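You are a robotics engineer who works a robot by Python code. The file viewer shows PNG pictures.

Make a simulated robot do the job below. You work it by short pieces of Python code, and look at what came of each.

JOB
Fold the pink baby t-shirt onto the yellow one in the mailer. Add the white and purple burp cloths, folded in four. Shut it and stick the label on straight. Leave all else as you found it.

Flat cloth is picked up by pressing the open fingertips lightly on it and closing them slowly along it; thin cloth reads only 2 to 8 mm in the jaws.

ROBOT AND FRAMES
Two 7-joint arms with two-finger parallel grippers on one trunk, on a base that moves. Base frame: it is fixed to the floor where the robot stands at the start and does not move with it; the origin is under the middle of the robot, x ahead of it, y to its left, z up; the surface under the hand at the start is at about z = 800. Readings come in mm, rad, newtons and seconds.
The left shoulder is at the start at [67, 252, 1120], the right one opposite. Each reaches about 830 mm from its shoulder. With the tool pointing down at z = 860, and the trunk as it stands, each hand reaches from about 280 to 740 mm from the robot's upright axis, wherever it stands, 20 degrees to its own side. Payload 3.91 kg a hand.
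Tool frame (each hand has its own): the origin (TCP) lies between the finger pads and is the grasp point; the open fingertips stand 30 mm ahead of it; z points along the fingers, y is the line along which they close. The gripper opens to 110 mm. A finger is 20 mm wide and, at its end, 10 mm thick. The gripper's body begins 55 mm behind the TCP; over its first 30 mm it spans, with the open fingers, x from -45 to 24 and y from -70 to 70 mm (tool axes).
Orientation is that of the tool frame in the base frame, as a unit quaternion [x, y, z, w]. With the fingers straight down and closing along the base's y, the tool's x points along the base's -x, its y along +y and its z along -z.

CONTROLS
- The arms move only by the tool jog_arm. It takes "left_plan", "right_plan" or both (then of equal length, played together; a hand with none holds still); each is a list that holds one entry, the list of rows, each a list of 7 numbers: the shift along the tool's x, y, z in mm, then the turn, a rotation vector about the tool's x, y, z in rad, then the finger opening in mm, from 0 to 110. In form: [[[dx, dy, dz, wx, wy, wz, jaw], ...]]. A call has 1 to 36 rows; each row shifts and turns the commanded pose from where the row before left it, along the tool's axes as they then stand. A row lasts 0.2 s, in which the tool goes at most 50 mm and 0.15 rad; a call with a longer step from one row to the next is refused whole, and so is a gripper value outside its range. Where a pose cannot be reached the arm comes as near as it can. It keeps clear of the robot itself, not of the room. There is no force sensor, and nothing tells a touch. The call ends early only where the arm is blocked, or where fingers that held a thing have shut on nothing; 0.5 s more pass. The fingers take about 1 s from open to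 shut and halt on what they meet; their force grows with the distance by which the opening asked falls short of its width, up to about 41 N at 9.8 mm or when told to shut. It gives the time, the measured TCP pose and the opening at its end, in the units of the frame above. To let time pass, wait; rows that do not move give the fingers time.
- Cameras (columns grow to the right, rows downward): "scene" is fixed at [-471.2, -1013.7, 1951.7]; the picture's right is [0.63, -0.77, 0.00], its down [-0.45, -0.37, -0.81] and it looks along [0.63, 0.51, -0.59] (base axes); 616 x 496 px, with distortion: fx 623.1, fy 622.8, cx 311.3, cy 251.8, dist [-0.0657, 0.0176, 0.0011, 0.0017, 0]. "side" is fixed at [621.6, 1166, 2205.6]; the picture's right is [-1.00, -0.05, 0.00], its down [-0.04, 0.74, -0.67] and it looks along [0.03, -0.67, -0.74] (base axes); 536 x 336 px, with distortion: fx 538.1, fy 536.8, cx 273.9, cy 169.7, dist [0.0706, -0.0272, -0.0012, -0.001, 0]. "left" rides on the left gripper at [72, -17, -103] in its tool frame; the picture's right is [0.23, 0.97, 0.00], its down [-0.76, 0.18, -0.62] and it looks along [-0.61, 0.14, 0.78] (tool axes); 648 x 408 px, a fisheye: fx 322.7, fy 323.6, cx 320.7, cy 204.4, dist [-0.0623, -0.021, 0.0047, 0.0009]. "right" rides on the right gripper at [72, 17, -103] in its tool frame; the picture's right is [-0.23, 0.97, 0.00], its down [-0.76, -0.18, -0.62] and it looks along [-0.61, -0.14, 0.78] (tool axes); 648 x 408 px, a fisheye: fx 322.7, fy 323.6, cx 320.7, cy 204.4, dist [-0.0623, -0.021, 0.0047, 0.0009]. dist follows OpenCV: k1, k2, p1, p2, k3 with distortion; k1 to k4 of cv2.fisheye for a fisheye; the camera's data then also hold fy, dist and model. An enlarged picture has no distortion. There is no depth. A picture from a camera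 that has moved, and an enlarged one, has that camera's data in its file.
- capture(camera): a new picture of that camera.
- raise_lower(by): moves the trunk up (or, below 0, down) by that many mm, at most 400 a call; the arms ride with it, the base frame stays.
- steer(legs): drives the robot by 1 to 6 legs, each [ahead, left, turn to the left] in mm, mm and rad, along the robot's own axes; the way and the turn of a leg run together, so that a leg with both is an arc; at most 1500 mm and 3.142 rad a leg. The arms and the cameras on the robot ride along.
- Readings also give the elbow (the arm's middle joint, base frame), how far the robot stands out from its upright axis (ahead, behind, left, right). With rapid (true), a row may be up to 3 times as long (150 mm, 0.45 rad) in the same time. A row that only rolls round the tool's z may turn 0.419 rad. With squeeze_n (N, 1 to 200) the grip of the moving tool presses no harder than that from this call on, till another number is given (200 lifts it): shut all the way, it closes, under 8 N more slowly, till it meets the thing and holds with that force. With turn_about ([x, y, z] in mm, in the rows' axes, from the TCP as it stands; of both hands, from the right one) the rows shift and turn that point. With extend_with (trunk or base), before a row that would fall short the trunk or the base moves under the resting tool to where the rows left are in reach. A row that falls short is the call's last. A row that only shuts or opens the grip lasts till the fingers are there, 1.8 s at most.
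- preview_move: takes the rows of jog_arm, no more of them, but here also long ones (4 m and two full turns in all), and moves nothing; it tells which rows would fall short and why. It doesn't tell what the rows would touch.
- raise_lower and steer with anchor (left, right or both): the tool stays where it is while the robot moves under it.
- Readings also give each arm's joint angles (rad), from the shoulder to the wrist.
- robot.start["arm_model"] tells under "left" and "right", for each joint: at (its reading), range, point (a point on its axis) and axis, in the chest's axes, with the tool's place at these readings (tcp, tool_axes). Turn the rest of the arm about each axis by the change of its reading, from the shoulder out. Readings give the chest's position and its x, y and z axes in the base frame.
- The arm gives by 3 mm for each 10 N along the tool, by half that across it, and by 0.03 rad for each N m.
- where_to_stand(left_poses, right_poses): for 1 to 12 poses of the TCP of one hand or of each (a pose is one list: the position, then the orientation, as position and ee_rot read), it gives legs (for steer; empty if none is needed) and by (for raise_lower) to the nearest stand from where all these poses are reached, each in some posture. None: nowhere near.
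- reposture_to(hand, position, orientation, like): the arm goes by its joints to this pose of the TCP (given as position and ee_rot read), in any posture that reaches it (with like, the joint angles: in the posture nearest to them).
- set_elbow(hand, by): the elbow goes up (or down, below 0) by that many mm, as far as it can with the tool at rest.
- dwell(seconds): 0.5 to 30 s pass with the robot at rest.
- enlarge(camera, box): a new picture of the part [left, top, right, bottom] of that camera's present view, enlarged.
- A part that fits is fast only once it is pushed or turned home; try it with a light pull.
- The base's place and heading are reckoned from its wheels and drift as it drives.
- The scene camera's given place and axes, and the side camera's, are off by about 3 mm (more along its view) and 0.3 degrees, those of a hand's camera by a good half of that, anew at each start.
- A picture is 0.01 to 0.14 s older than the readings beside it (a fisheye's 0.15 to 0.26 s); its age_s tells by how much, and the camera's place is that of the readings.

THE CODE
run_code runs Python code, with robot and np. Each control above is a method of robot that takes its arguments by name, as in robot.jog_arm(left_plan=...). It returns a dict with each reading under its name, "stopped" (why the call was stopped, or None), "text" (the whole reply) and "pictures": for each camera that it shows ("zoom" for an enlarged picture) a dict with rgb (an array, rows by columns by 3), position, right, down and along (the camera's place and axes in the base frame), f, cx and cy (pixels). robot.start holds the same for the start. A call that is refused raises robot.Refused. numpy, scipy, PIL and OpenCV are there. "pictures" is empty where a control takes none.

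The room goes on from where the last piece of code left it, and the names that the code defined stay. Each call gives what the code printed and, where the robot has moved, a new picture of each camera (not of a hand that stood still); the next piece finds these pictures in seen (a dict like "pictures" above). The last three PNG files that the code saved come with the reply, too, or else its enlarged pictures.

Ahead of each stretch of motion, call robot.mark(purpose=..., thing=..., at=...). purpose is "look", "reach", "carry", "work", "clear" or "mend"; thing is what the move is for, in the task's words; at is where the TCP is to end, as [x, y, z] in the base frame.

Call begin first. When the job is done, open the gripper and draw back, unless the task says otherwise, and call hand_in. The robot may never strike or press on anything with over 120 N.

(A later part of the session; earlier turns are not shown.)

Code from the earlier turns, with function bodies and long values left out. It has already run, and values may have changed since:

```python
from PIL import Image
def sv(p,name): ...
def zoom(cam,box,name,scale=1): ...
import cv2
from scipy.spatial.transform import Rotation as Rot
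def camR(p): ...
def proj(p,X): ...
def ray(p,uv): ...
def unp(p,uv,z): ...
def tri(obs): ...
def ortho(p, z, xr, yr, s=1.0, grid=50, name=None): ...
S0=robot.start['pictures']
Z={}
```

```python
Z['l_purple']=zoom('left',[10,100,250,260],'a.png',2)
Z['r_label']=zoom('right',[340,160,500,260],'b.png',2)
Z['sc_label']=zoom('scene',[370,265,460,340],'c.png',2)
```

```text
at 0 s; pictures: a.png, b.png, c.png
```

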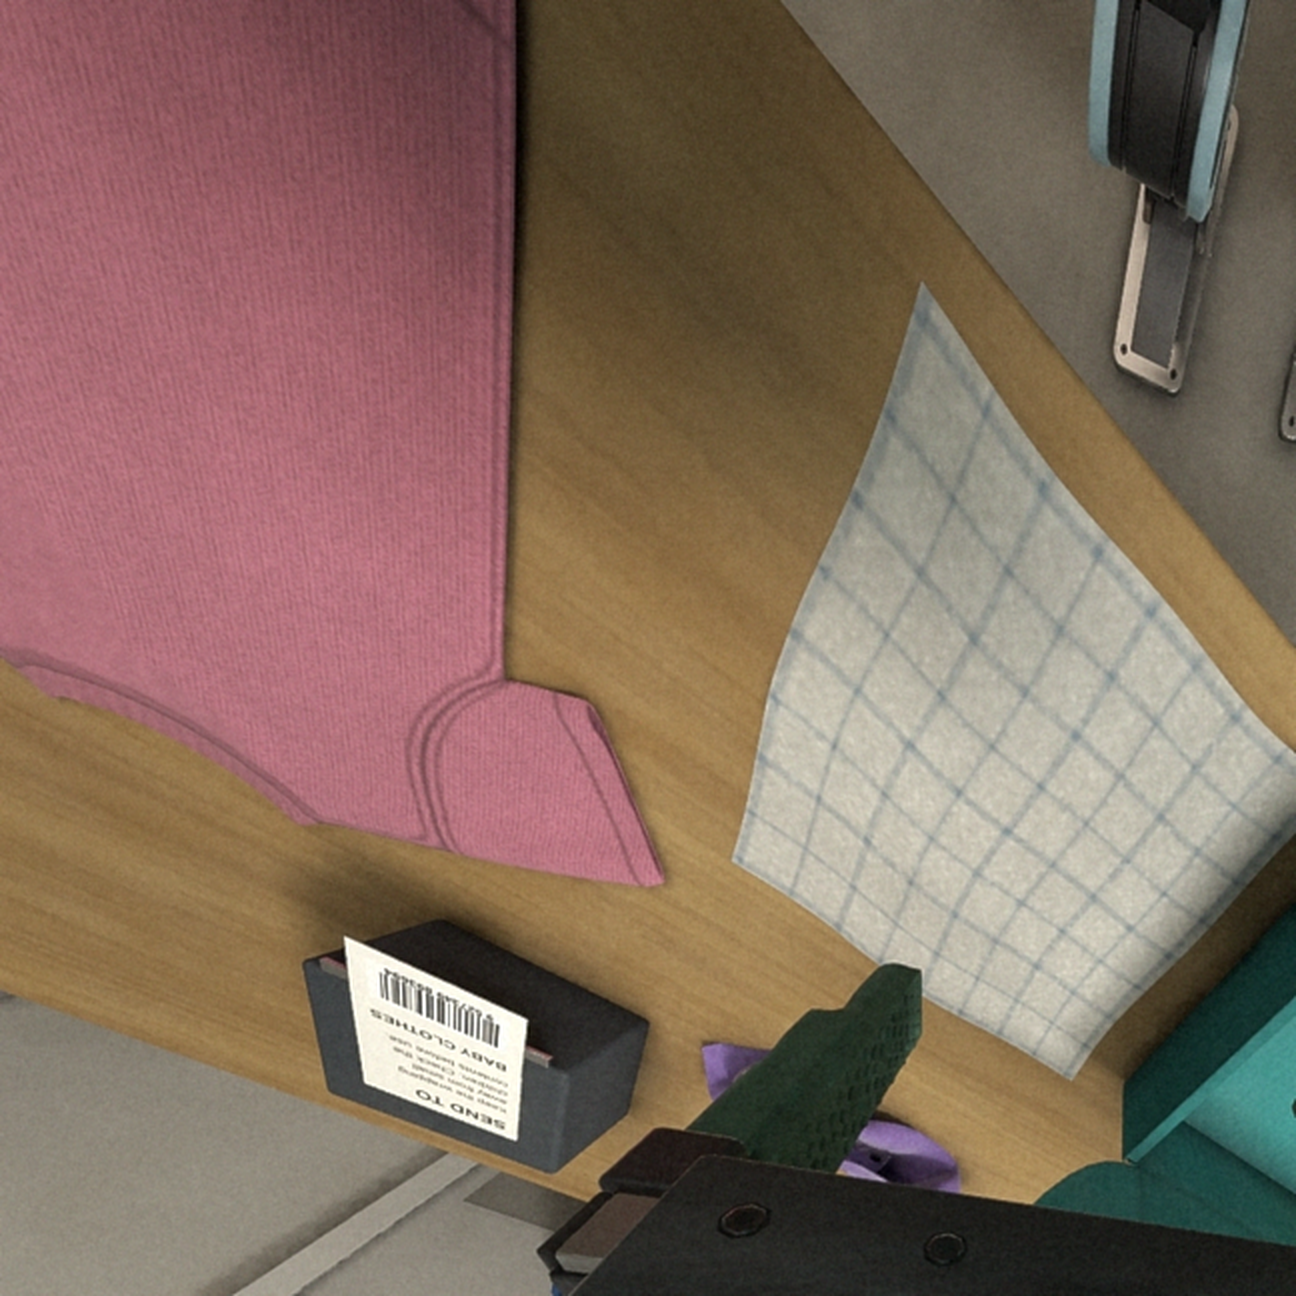

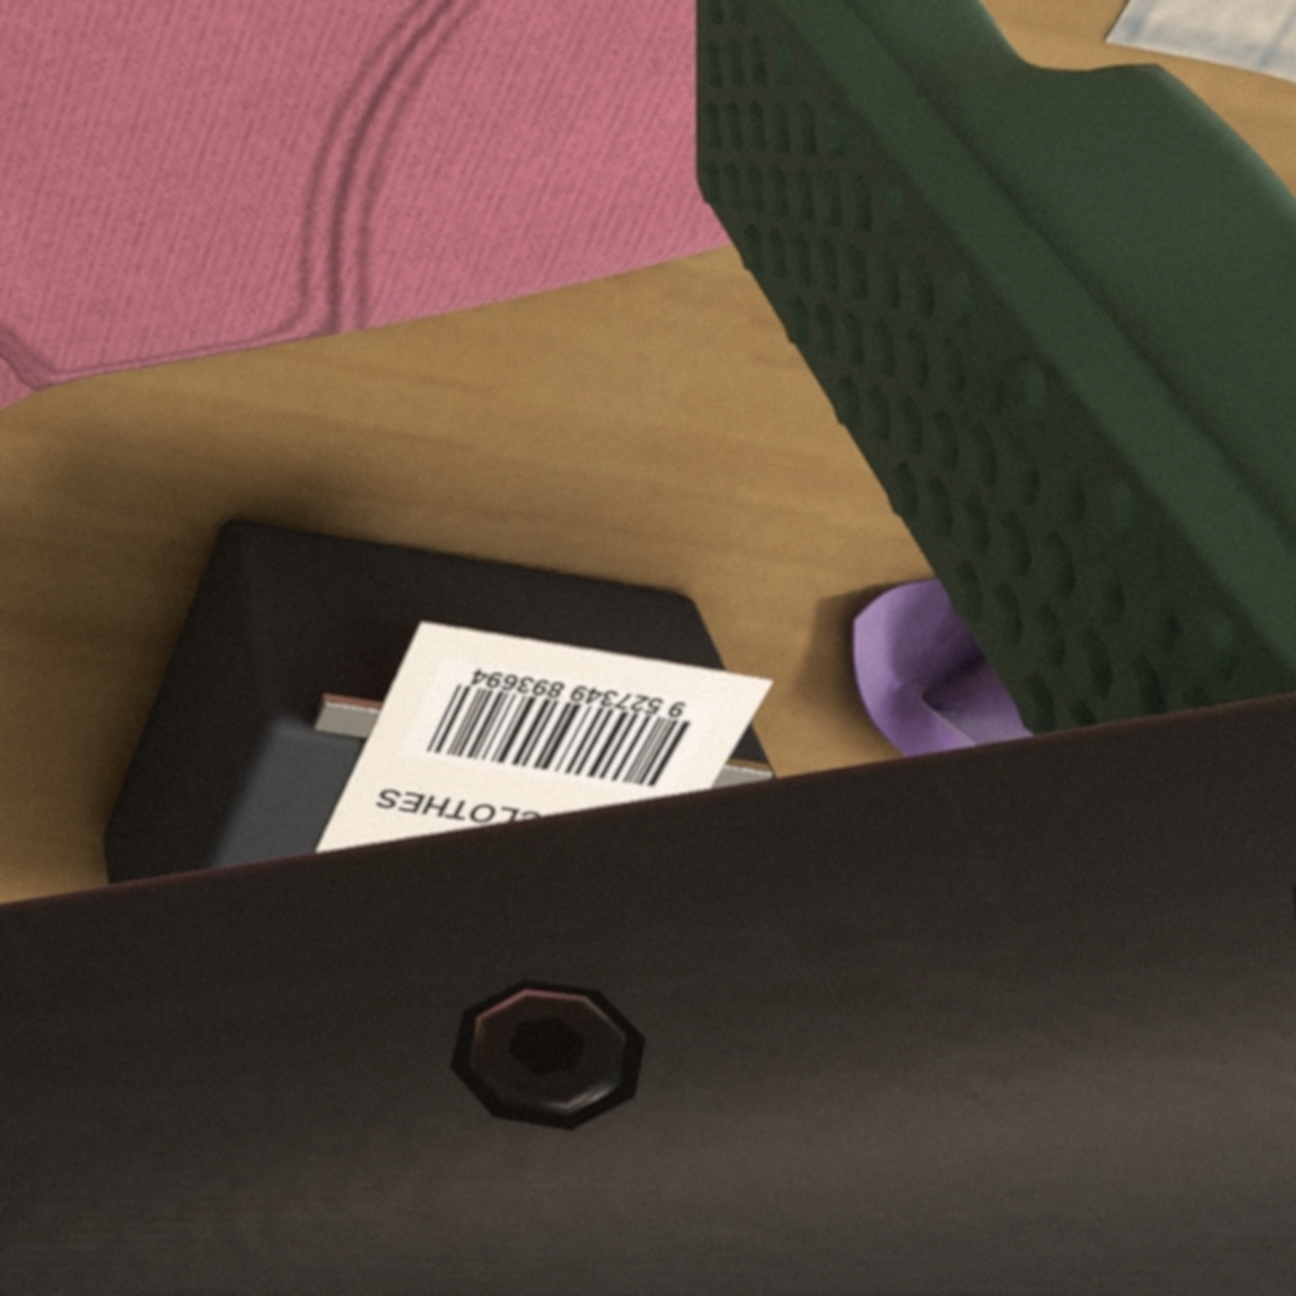

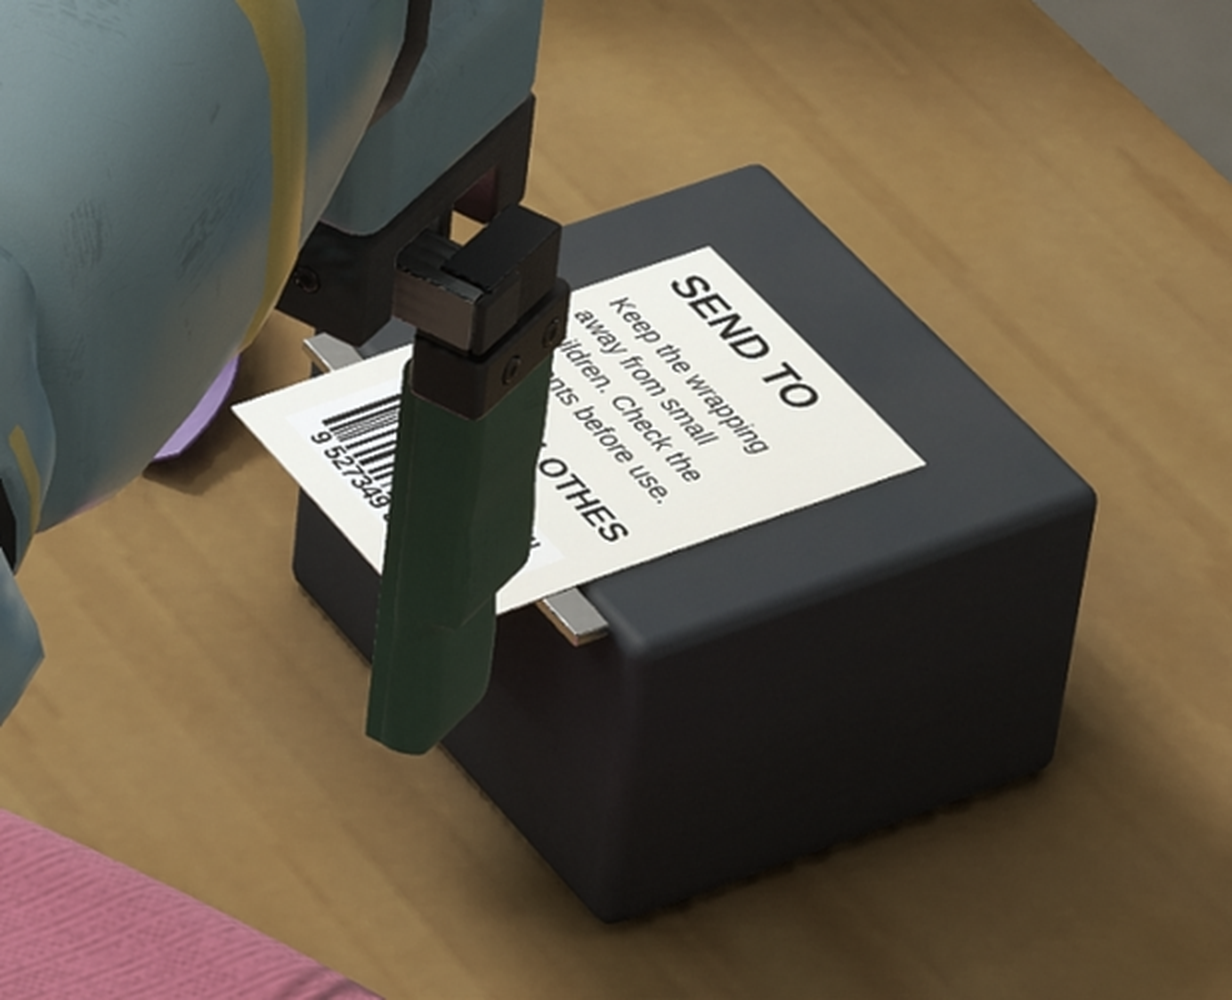

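```python
def h(uv,s=2): return ((np.array(uv,float)+0.5)/s-0.5)
def T(*a): return tri([(Z[k],h(uv)) for k,uv in a])
print('label far-left',T(('sc_label',(709,246)),('sd_label',(420,197)),('l_purple',(517,1140))))
print('label far-right',T(('sc_label',(926,464)),('sd_label',(492,109)),('l_purple',(364,1085))))
print('label near-left',T(('sc_label',(231,407)),('sd_label',(629,270)),('l_purple',(528,1018)),('r_label',(773,680))))
print('label near-right',T(('sd_label',(698,177)),('l_purple',(344,936)),('r_label',(421,621))))
print('hem right',T(('sc_shirt',(368,912)),('sd_shirt',(872,294))))
print('hem left',T(('sc_shirt',(66,398)),('sd_shirt',(703,595))))
print('sleeve R low',T(('sc_shirt',(880,790)),('sd_shirt',(573,151))))
print('neck L',T(('sc_shirt',(930,263)),('sd_shirt',(138,287))))
print('neck R',T(('sc_shirt',(1058,410)),('sd_shirt',(211,193))))
print('white corner',T(('sd_label',(806,513)),('l_purple',(732,860)),('r_label',(1106,41))))
Z['sc_box']=zoom('scene',[165,100,335,290],'a.png',2)
Z['sd_box1']=zoom('side',[205,190,345,305],'b.png',2)
Z['sd_box2']=zoom('side',[205,105,355,220],'c.png',2)
print('box front right top',T(('sc_box',(466,840)),('sd_box2',(911,520))))
print('box back right top',T(('sc_box',(828,740)),('sd_box2',(567,386))))
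print('box front left top',T(('sc_box',(281,535)),('sd_box1',(654,534))))
print('dust R tip',T(('sc_box',(870,533)),('sd_box2',(627,88))))
print('dust L tip',T(('sc_box',(541,166)),('sd_box1',(168,260))))
print('lid R top',T(('sc_box',(806,407)),('sd_box2',(562,135))))
print('lid L top',T(('sc_box',(580,172)),('sd_box1',(257,88))))
print('white c2',T(('sc_box',(891,890)),('l_purple',(1073,1079))))
print('notch',T(('sc_box',(366,688)),('sd_box1',(805,278))))
```

```text
label far-left (array([ 737. , -406.3,  882. ]), array([9.2, 6. , 9. ]))
label far-right (array([ 706.2, -475.1,  881.9]), array([8.3, 6.9, 8.5]))
label near-left (array([ 634.5, -361.7,  879. ]), array([9.3, 6. , 8.3, 5.6]))
label near-right (array([ 601.8, -433.3,  874.7]), array([6.7, 7.6, 2.2]))
hem right (array([ 182.9, -523.9,  813.7]), array([4.6, 4.6]))
hem left (array([ 295. , -283.2,  815.6]), array([4.7, 4.7]))
sleeve R low (array([ 337.2, -636.6,  817.5]), array([4.9, 4.9]))
neck L (array([ 579.6, -511.4,  814.2]), array([5.1, 5.1]))
neck R (array([ 540.1, -593.8,  814.9]), array([5.5, 5.5]))
white corner (array([ 544.7, -277. ,  802. ]), array([5.5, 6.2, 3.2]))
box front right top (array([454.8,  80.8, 902.5]), array([4.7, 4.7]))
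box back right top (array([646.6,  -9.8, 903.1]), array([6.7, 6.7]))
box front left top (array([603.6, 398.9, 902.6]), array([4.7, 4.7]))
dust R tip (array([ 617.7,  -70. , 1076.1]), array([5.1, 5.1]))
dust L tip (array([ 823.7,  374.1, 1077.4]), array([4.6, 4.6]))
lid R top (array([ 651.1,    2.8, 1109.5]), array([5.9, 5.9]))
lid L top (array([ 788.8,  301.2, 1108.2]), array([3., 3.]))
white c2 (array([653.3, -50.8, 812.1]), array([6.2, 6.2]))
notch (array([529.4, 241.9, 894.1]), array([4.4, 4.4]))
at 0 s; pictures: a.png, b.png, c.png
```

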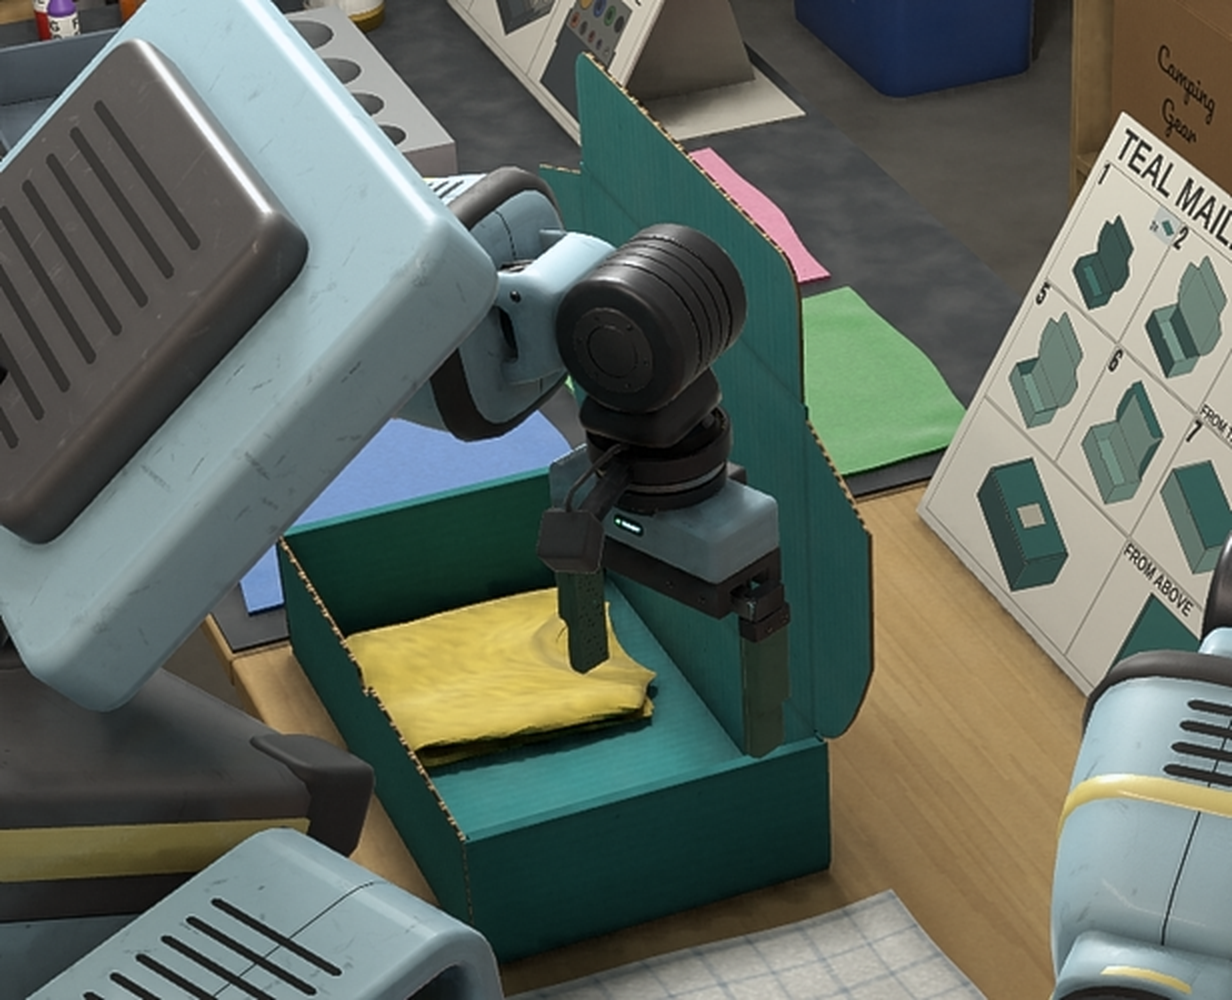

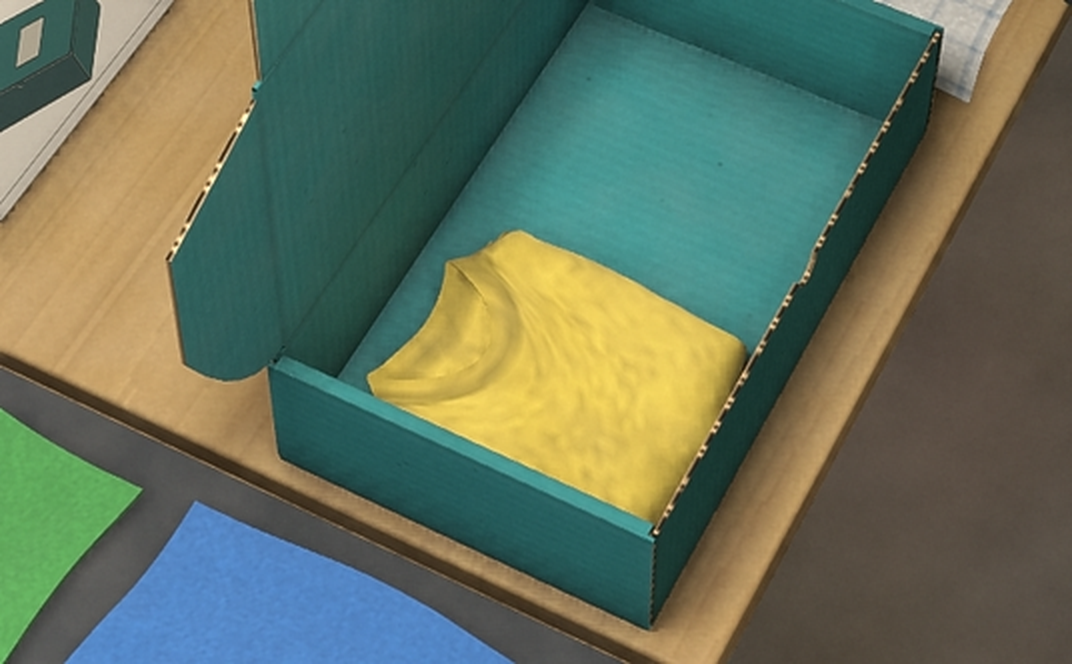

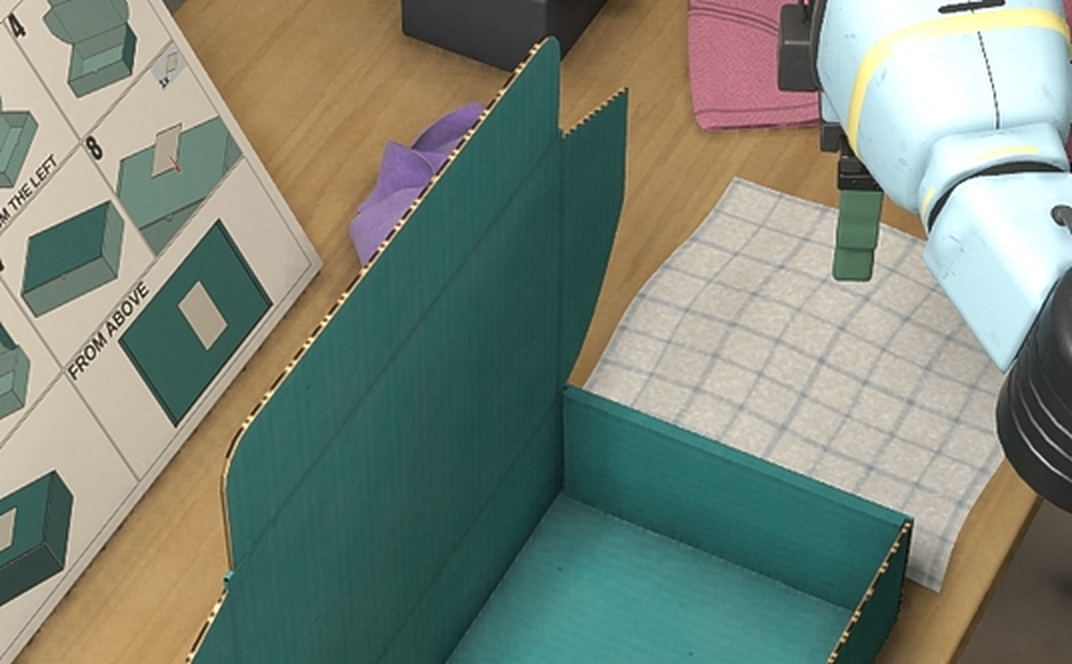

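```python
st=robot.start
def pose(r,hand): return np.array(r[hand+'_position'],float),Rot.from_quat(r[hand+'_ee_rot']).as_matrix()
def tips(r,hand):
    p,R=pose(r,hand); w=r[hand+'_grip_width']/2; out=[]
    for s in(-1,1):
        out.append([p+R@np.array([x,s*y,30]) for x,y in[(-10,w),(10,w),(10,w+10),(-10,w+10)]])
    return np.array(out)
def zoomdraw(cam,box,name,polys,scale=2,fix=None):
    p=robot.enlarge(camera=cam,box=[int(b) for b in box])['pictures']['zoom']
    im=cv2.resize(p['rgb'],None,fx=scale,fy=scale,interpolation=cv2.INTER_LANCZOS4)
    q=fix(p,cam) if fix else p
    for P in polys:
        uv=(proj(q,P)+0.5)*scale-0.5
        cv2.polylines(im,[np.round(uv*16).astype(np.int32)],True,(255,0,0),1,cv2.LINE_AA,4)
    Image.fromarray(im).save(name); return p
print(proj(S0['scene'],tips(st,'left')).mean(1),proj(S0['side'],tips(st,'left')).mean(1),proj(S0['scene'],tips(st,'right')).mean(1),proj(S0['side'],tips(st,'right')).mean(1))
Z['f1']=zoomdraw('scene',[220,180,310,255],'a.png',tips(st,'left'))
Z['f2']=zoomdraw('side',[320,5,410,65],'b.png',tips(st,'right'))
Z['f3']=zoomdraw('side',[295,115,385,175],'c.png',tips(st,'left'))
print([((proj(Z['sc_label'],t)+.5)*2-.5).round() for t in tips(st,'right')])
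```

```text
[[276.90219542 246.72830612]
 [243.81853592 230.27967291]] [[331.8858558  128.14707051]
 [332.96329764 154.76305521]] [[401.27414935 323.71287393]
 [354.09073789 299.51257247]] [[363.55976561  28.98730692]
 [365.47154539  48.40096465]]
[array([[440., 734.],
       [369., 802.],
       [424., 831.],
       [495., 762.]]), array([[-135.,  441.],
       [-208.,  503.],
       [-258.,  478.],
       [-185.,  416.]])]
at 0 s; pictures: a.png, b.png, c.png
```

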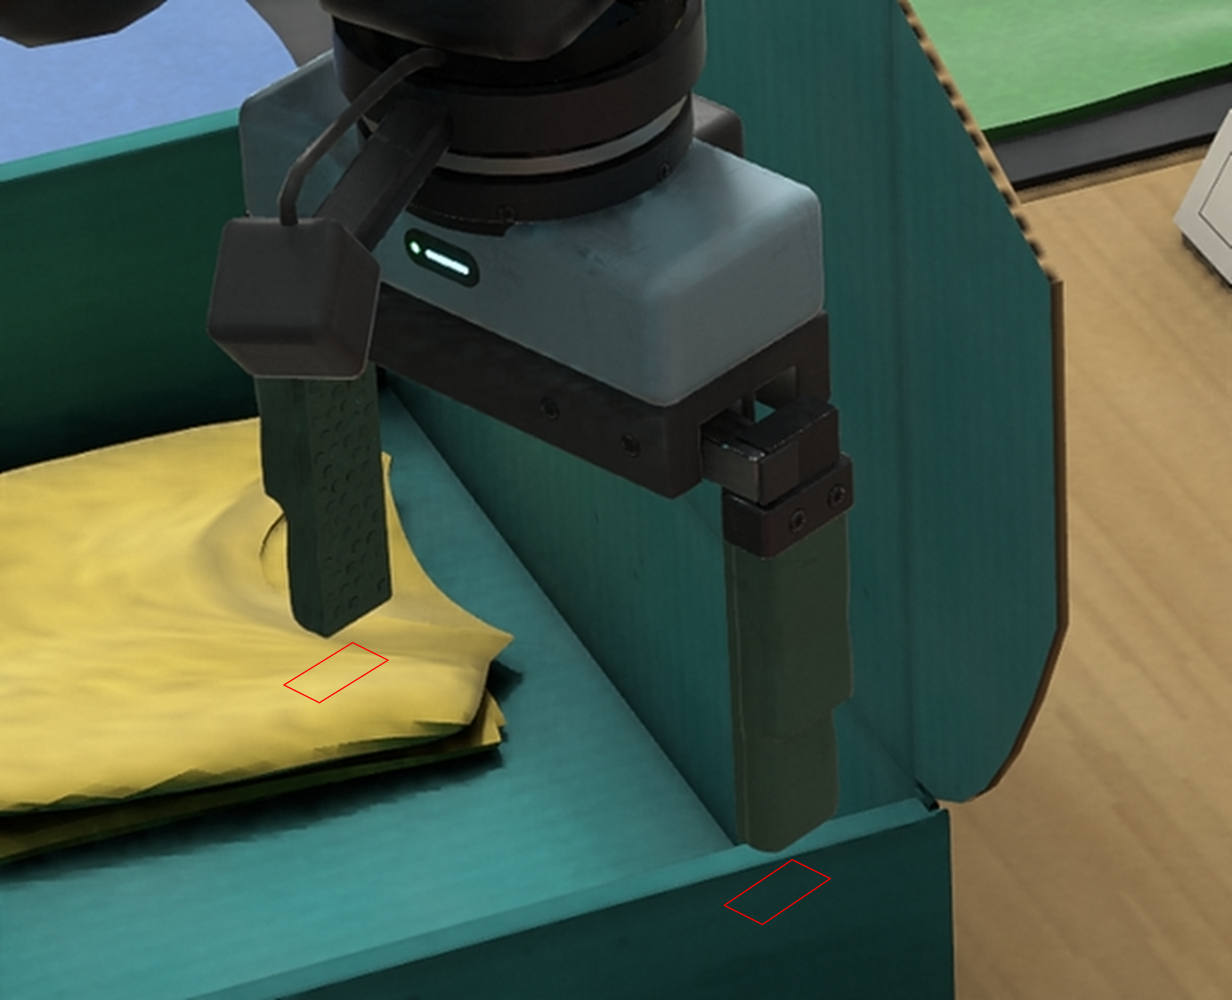

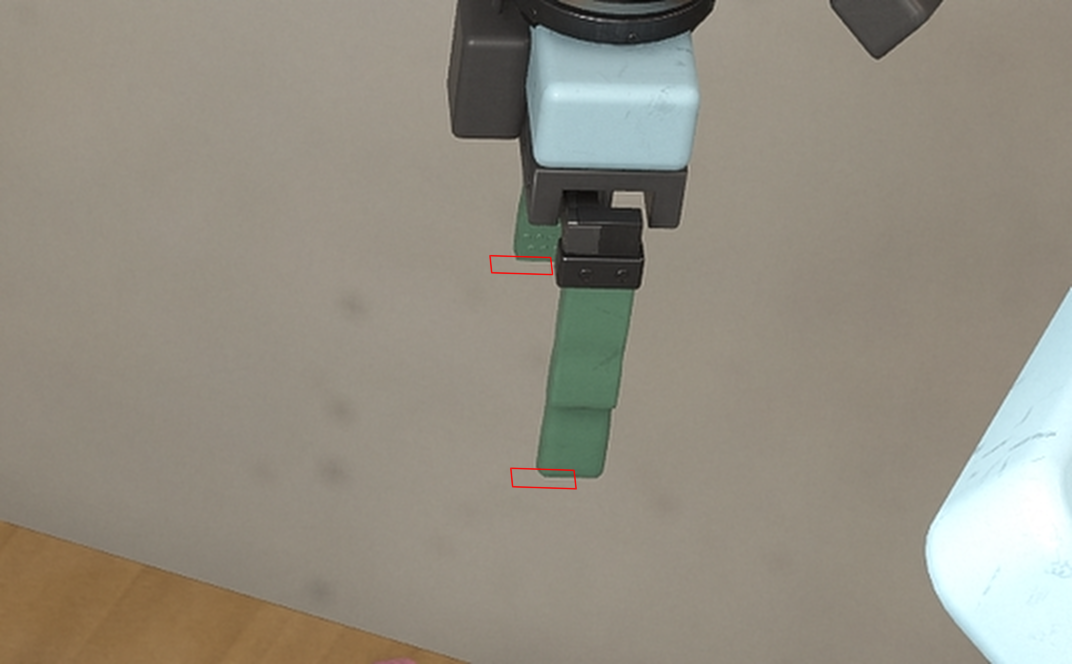

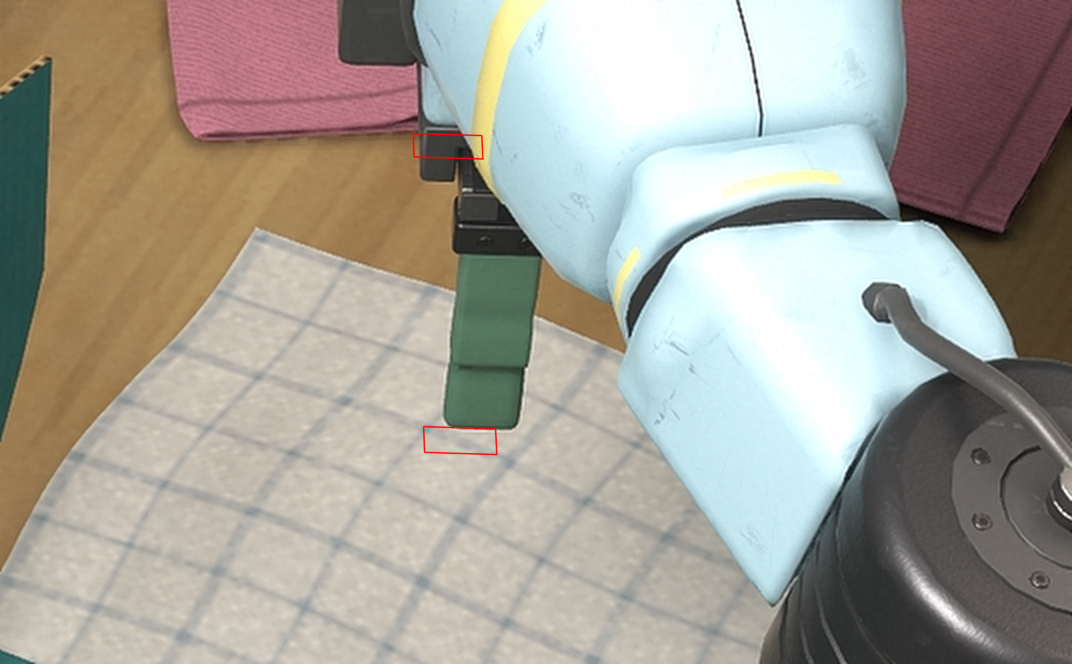

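```python
Z['f4']=zoomdraw('left',[160,80,480,240],'a.png',tips(st,'left'),1.5)
Z['f5']=zoomdraw('right',[160,80,480,240],'b.png',tips(st,'right'),1.5)
Z['rob']=zoom('side',[370,130,536,336],'c.png',2)
```

```text
at 0 s; pictures: a.png, b.png, c.png
```

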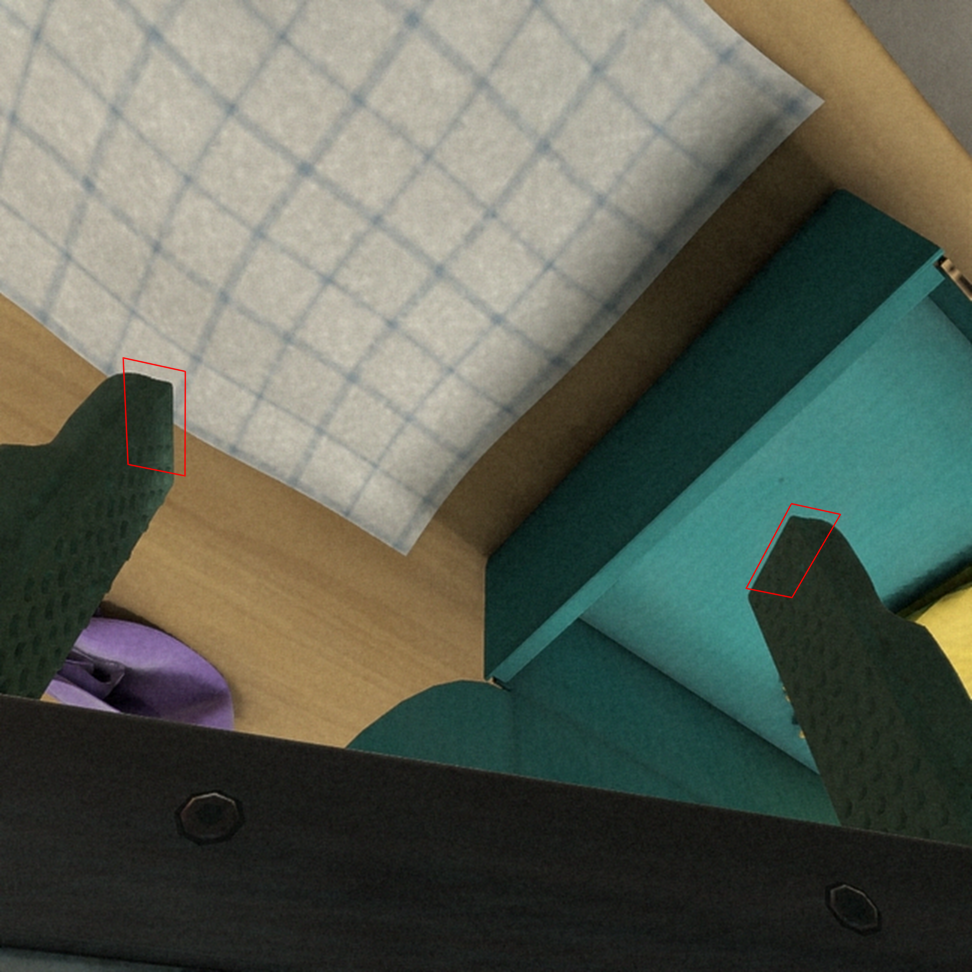

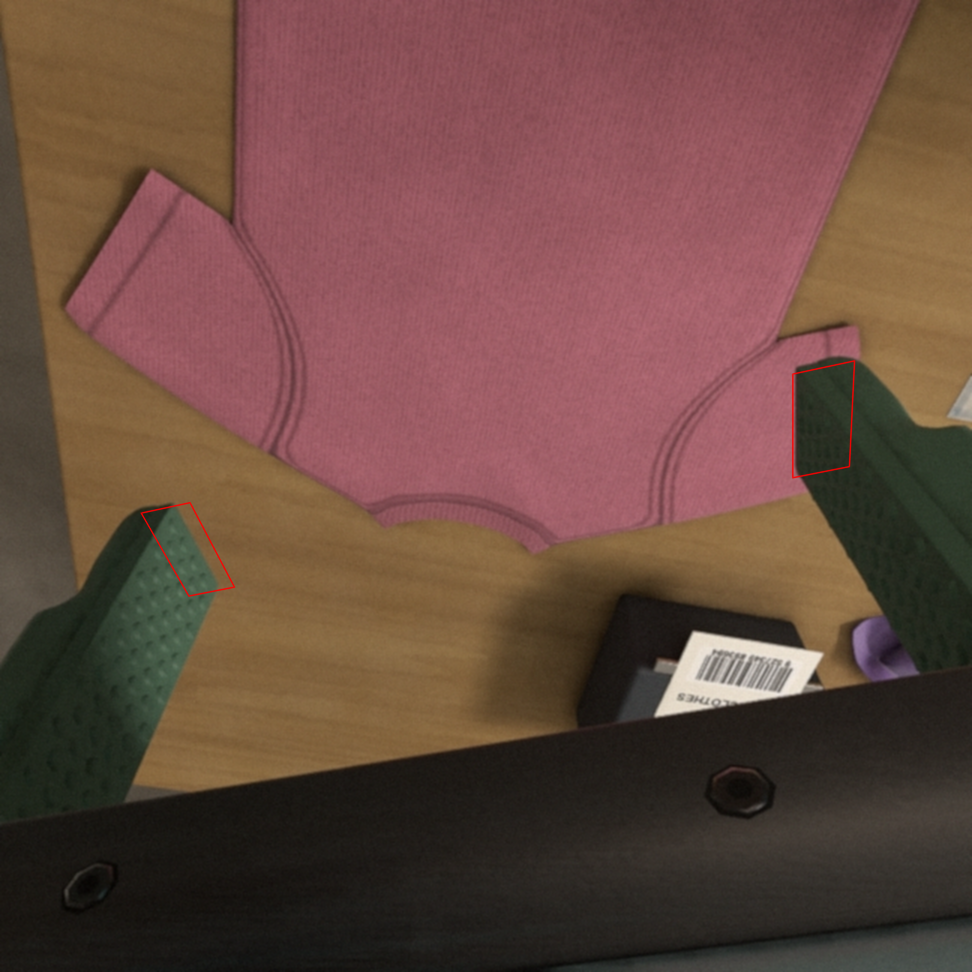

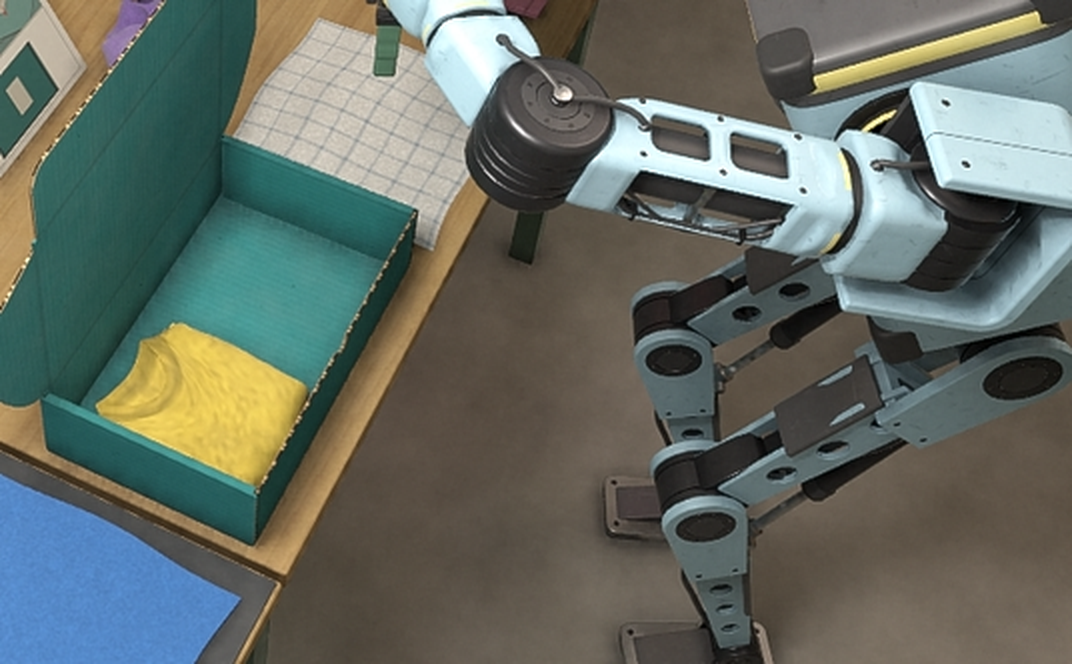

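```python
from scipy.optimize import least_squares
camof={'sc_label':'scene','sd_label':'side','l_purple':'left','r_label':'right','sc_shirt':'scene','sd_shirt':'side','sc_box':'scene','sd_box1':'side','sd_box2':'side','f1':'scene','f2':'side','f3':'side','f4':'left','f5':'right'}
scl={'f4':1.5,'f5':1.5}
PTS={
'lab_fl':[('sc_label',(709,246)),('sd_label',(420,197)),('l_purple',(517,1140))],
'lab_fr':[('sc_label',(926,464)),('sd_label',(492,109)),('l_purple',(364,1085))],
'lab_nl':[('sc_label',(231,407)),('sd_label',(629,270)),('l_purple',(528,1018)),('r_label',(773,680)),('f5',(823,652))],
'lab_nr':[('sd_label',(698,177)),('l_purple',(344,936)),('r_label',(421,621))],
'hemR':[('sc_shirt',(368,912)),('sd_shirt',(872,294))],
'hemL':[('sc_shirt',(66,398)),('sd_shirt',(703,595))],
'slvRlow':[('sc_shirt',(880,790)),('sd_shirt',(573,151)),('f5',(151,169))],
'slvRtip':[('sc_shirt',(1124,812)),('f5',(66,310))],
'pitR':[('sc_shirt',(864,710)),('f5',(236,222)),('sd_shirt',(527,181))],
'pitL':[('l_purple',(504,680)),('f5',(779,339))],
'slvLlow':[('l_purple',(592,703)),('f5',(857,325))],
'slvLtip':[('l_purple',(663,882)),('sd_shirt',(160,532))],
'neckL':[('sc_shirt',(930,263)),('sd_shirt',(138,287)),('f5',(534,553)),('l_purple',(299,825))],
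'neckR':[('sc_shirt',(1058,410)),('sd_shirt',(211,193)),('f5',(384,527))],
'w_fr':[('sd_label',(806,513)),('l_purple',(732,860)),('r_label',(1106,41)),('f3',(256,228))],
'w_fl':[('sc_box',(891,890)),('l_purple',(1073,1079)),('f4',(406,555))],
'w_nl':[('sd_box2',(940,591)),('f4',(824,101))],
'b_fr':[('sc_box',(466,840)),('sd_box2',(911,520)),('f4',(945,254))],
'b_br':[('sc_box',(828,740)),('sd_box2',(567,386)),('f4',(485,678))],
'b_br0':[('sc_box',(830,870)),('f4',(486,556))],
'b_fl':[('sc_box',(281,535)),('sd_box1',(654,534))],
'dustR':[('sc_box',(870,533)),('sd_box2',(627,88))],
'dustL':[('sc_box',(541,166)),('sd_box1',(168,260))],
'lidR':[('sc_box',(806,407)),('sd_box2',(562,135))],
'lidL':[('sc_box',(580,172)),('sd_box1',(257,88))],
}
FO=[('f1','left',(10,1,0),(326,637)),('f1','left',(-10,1,0),(391,598)),('f1','left',(10,-1,10),(771,856)),
('sc_label','right',(10,-1,0),(366,735)),('sc_label','right',(10,-1,10),(420,760)),
('f2','right',(0,1,10),(570,480)),('f3','left',(0,1,10),(480,432)),
('f4','left',(10,-1,0),(173,384)),('f4','left',(-10,-1,0),(174,480)),('f4','left',(10,1,0),(791,517)),('f4','left',(-10,1,0),(749,597)),
('f5','right',(10,1,0),(796,369)),('f5','right',(-10,1,0),(797,470)),('f5','right',(10,-1,0),(176,504)),('f5','right',(-10,-1,0),(216,592))]
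def adj(p,dr,dt):
    q=dict(p); R=Rot.from_rotvec(dr).as_matrix()
    for k in('right','down','along'): q[k]=R@np.array(p[k],float)
    q['position']=np.array(p['position'],float)+dt; return q
names=list(PTS); X0=np.array([tri([(Z[k],h(uv,scl.get(k,2))) for k,uv in PTS[n]])[0] for n in names])
cams=['scene','side','left','right']
def unpack(x):
    C={c:x[6*i:6*i+6] for i,c in enumerate(cams)}; H={'left':x[24:30],'right':x[30:36]}
    return C,H,x[36:38],x[38:].reshape(-1,3)
def camq(k,C,H):
    c=camof[k]; q=adj(Z[k],C[c][:3],C[c][3:])
    if c in H:
        p,R=pose(st,c); dR=Rot.from_rotvec(H[c][:3]).as_matrix()
        q=adj(q,H[c][:3],dR@(q['position']-p)+p+H[c][3:]-q['position'])
    return q
def res(x):
    C,H,g,X=unpack(x); r=[]; Q={k:camq(k,C,H) for k in camof}
    def e(k,P,uv,s):
        q=Q[k]; d=(P-q['position'])@q['along']
        return (proj(q,P)-h(uv,scl.get(k,2)))*d/q['f']/s
    for n,P in zip(names,X):
        for k,uv in PTS[n]: r+=list(e(k,P,uv,1.0))
    for k,hd,(xx,s,o),uv in FO:
        p,R=pose(st,hd); dR=Rot.from_rotvec(H[hd][:3]).as_matrix()
        P=p+H[hd][3:]+dR@R@np.array([xx,s*(55+g[0]+o),30+g[1]]); r+=list(e(k,P,uv,1.0 if k[1:] not in'45' else .6))
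    for c in cams:
        s=1 if c in cams[:2] else .55
        r+=list(C[c][:3]/(0.004*s))+list(C[c][3:]/(3*s))
    for hd in H: r+=list(H[hd][:3]/0.004)+list(H[hd][3:]/2.2)
    r+=list(g/1.5)
    return np.array(r)
sol=least_squares(res,np.r_[np.zeros(38),X0.ravel()],loss='soft_l1',x_scale=np.r_[np.tile([.001]*3+[1]*3,6),1,1,np.ones(X0.size)])
C,H,g,X=unpack(sol.x)
np.set_printoptions(suppress=True,precision=4,linewidth=150)
print(C,H,g,np.sqrt(np.mean(sol.fun**2)))
TH=np.radians(-25.0)
def uv_(P): P=np.asarray(P,float); c,s=np.cos(TH),np.sin(TH); return np.stack([P[...,0]*c+P[...,1]*s,-P[...,0]*s+P[...,1]*c,P[...,2]],-1)
def xy_(P): P=np.asarray(P,float); c,s=np.cos(TH),np.sin(TH); return np.stack([P[...,0]*c-P[...,1]*s,P[...,0]*s+P[...,1]*c,P[...,2]],-1)
W=dict(zip(names,X))
for n in names: print(n,W[n].round(1),uv_(W[n]).round(1))
```

```text
{'scene': array([-0.0011,  0.0074, -0.0003,  0.6677, -2.0268, -1.347 ]), 'side': array([ 0.0025, -0.0012,  0.0025,  1.2322,  0.8859,  0.4717]), 'left': array([-0.0007, -0.0004, -0.0006, -1.5882,  0.448 , -0.0947]), 'right': array([ 0.    , -0.0005, -0.0002,  1.2121,  0.8592, -0.6618])} {'left': array([-0.0062, -0.0021, -0.0044, -0.1712, -1.2598,  1.4062]), 'right': array([-0.0032, -0.0012,  0.0012, -0.8499,  2.1551, -0.8277])} [ 1.1134 -0.9247] 0.5467459843401729
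lab_fl [ 739.1 -411.5  873.9] [843.7 -60.6 873.9]
lab_fr [ 707.5 -480.5  874.5] [ 844.3 -136.5  874.5]
lab_nl [ 635.7 -363.5  873.1] [729.8 -60.8 873.1]
lab_nr [ 603.7 -433.   873.6] [ 730.2 -137.3  873.6]
hemR [ 183.7 -526.7  801.1] [ 389.1 -399.7  801.1]
hemL [ 295.6 -285.2  803.2] [ 388.4 -133.6  803.2]
slvRlow [ 338.7 -640.2  804.2] [ 577.6 -437.   804.2]
slvRtip [ 386.  -712.4  803.4] [ 650.9 -482.6  803.4]
pitR [ 367.3 -614.8  801.4] [ 592.7 -402.   801.4]
pitL [ 482.5 -366.7  801.8] [ 592.3 -128.5  801.8]
slvLlow [ 483.3 -328.3  801.7] [576.8 -93.3 801.7]
slvLtip [ 569.2 -320.4  800.4] [651.3 -49.9 800.4]
neckL [ 582.6 -514.1  800.4] [ 745.3 -219.7  800.4]
neckR [ 543.2 -597.1  800.8] [ 744.7 -311.6  800.8]
w_fr [ 546.9 -277.5  799.2] [612.9 -20.3 799.2]
w_fl [655.7 -52.  799.2] [616.2 230.  799.2]
w_nl [429.7  59.4 803.2] [364.4 235.5 803.2]
b_fr [455.   79.7 890.5] [378.6 264.5 890.5]
b_br [648.6 -12.2 889.9] [592.9 263.  889.9]
b_br0 [647.4 -12.8 799.9] [592.1 262.  799.9]
b_fl [604.5 398.4 889. ] [379.5 616.6 889. ]
dustR [ 619.9  -71.8 1064.5] [ 592.2  196.9 1064.5]
dustL [ 826.4  373.3 1063.9] [ 591.2  687.6 1063.9]
lidR [ 653.4    1.3 1098. ] [ 591.6  277.3 1098. ]
lidL [ 791.5  299.7 1095.2] [ 590.6  606.1 1095.2]
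at 0 s; pictures: none, as the robot has not moved
```

```python
def fix(p,cam): return adj(p,C[cam][:3],C[cam][3:])
def orthoT(p,z,ur,vr,s=1.0,grid=50,name=None,marks=()):
    us=np.arange(ur[1],ur[0],-1/s); vs=np.arange(vr[1],vr[0],-1/s)
    V,U=np.meshgrid(vs,us); uv=proj(p,xy_(np.stack([U,V,np.full_like(U,z)],-1))).astype(np.float32)
    im=cv2.remap(p['rgb'],uv[...,0],uv[...,1],cv2.INTER_CUBIC).copy()
    if grid:
        ov=im.copy(); gu=range(int(np.ceil(ur[0]/grid))*grid,int(ur[1]),grid); gv=range(int(np.ceil(vr[0]/grid))*grid,int(vr[1]),grid)
        for x in gu:
            r=int(round((ur[1]-x)*s)); cv2.line(ov,(0,r),(im.shape[1],r),(255,255,255),1)
        for y in gv:
            c=int(round((vr[1]-y)*s)); cv2.line(ov,(c,0),(c,im.shape[0]),(255,255,255),1)
        im=cv2.addWeighted(im,0.7,ov,0.3,0)
        for x in gu:
            r=int(round((ur[1]-x)*s)); cv2.putText(im,str(x),(2,r-2),0,0.45,(255,255,0),1,cv2.LINE_AA)
        for y in gv:
            c=int(round((vr[1]-y)*s)); cv2.putText(im,str(y),(c+2,12),0,0.45,(255,255,0),1,cv2.LINE_AA)
    for m in marks: cv2.circle(im,(int((vr[1]-m[1])*s),int((ur[1]-m[0])*s)),4,(255,0,0),1,cv2.LINE_AA)
    if name: Image.fromarray(im).save(name)
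    return im
def TT(*a):
    X,r=tri([(fix(Z[k],camof[k]),h(uv,scl.get(k,2))) for k,uv in a]); return uv_(X).round(1),r
print('y shoulder R',TT(('sc_box',(657,676)),('sd_box1',(521,230))))
print('y neck L',TT(('sc_box',(609,603)),('sd_box1',(367,378))))
print('y near R',TT(('sc_box',(415,750)),('sd_box1',(746,348))))
a=orthoT(fix(Z['sd_box1'],'side'),828,(350,620),(250,640),2,50)
b=orthoT(fix(Z['sc_box'],'scene'),828,(350,620),(250,640),2,50)
Image.fromarray(np.hstack([a,b])).save('a.png')
print(robot.where_to_stand.__doc__ if hasattr(robot.where_to_stand,'__doc__') else '')
print([m for m in dir(robot) if not m.startswith('_')])
```

```text
y shoulder R (array([550.5, 448. , 829. ]), array([10.2, 10.2]))
y neck L (array([572. , 564.2, 814.7]), array([0.3, 0.3]))
y near R (array([404.4, 456. , 818.9]), array([2.2, 2.2]))
None
['Refused', 'start']
at 0 s; pictures: a.png
```

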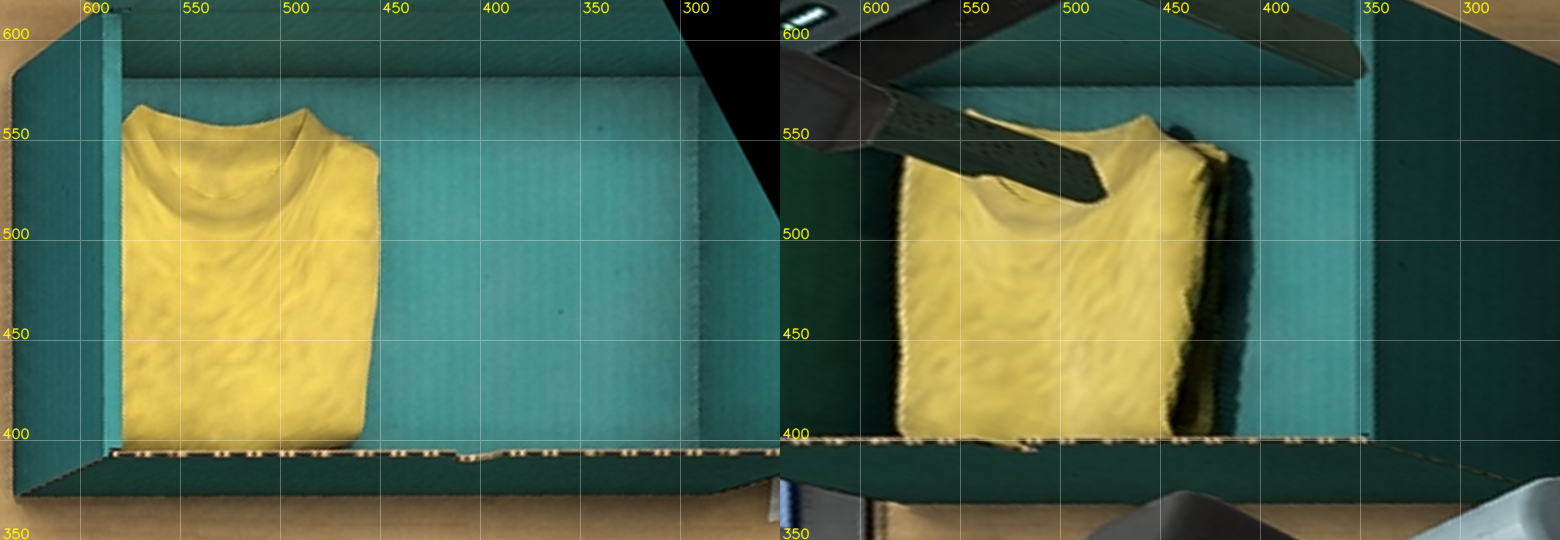

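```python
Z['t1']=zoom('side',[280,0,536,130],'a.png',2)
Z['t2']=zoom('right',[0,0,240,400],'b.png',1.5)
Z['t3']=zoom('scene',[0,250,400,496],'c.png',1.5)
```

```text
at 0 s; pictures: a.png, b.png, c.png
```

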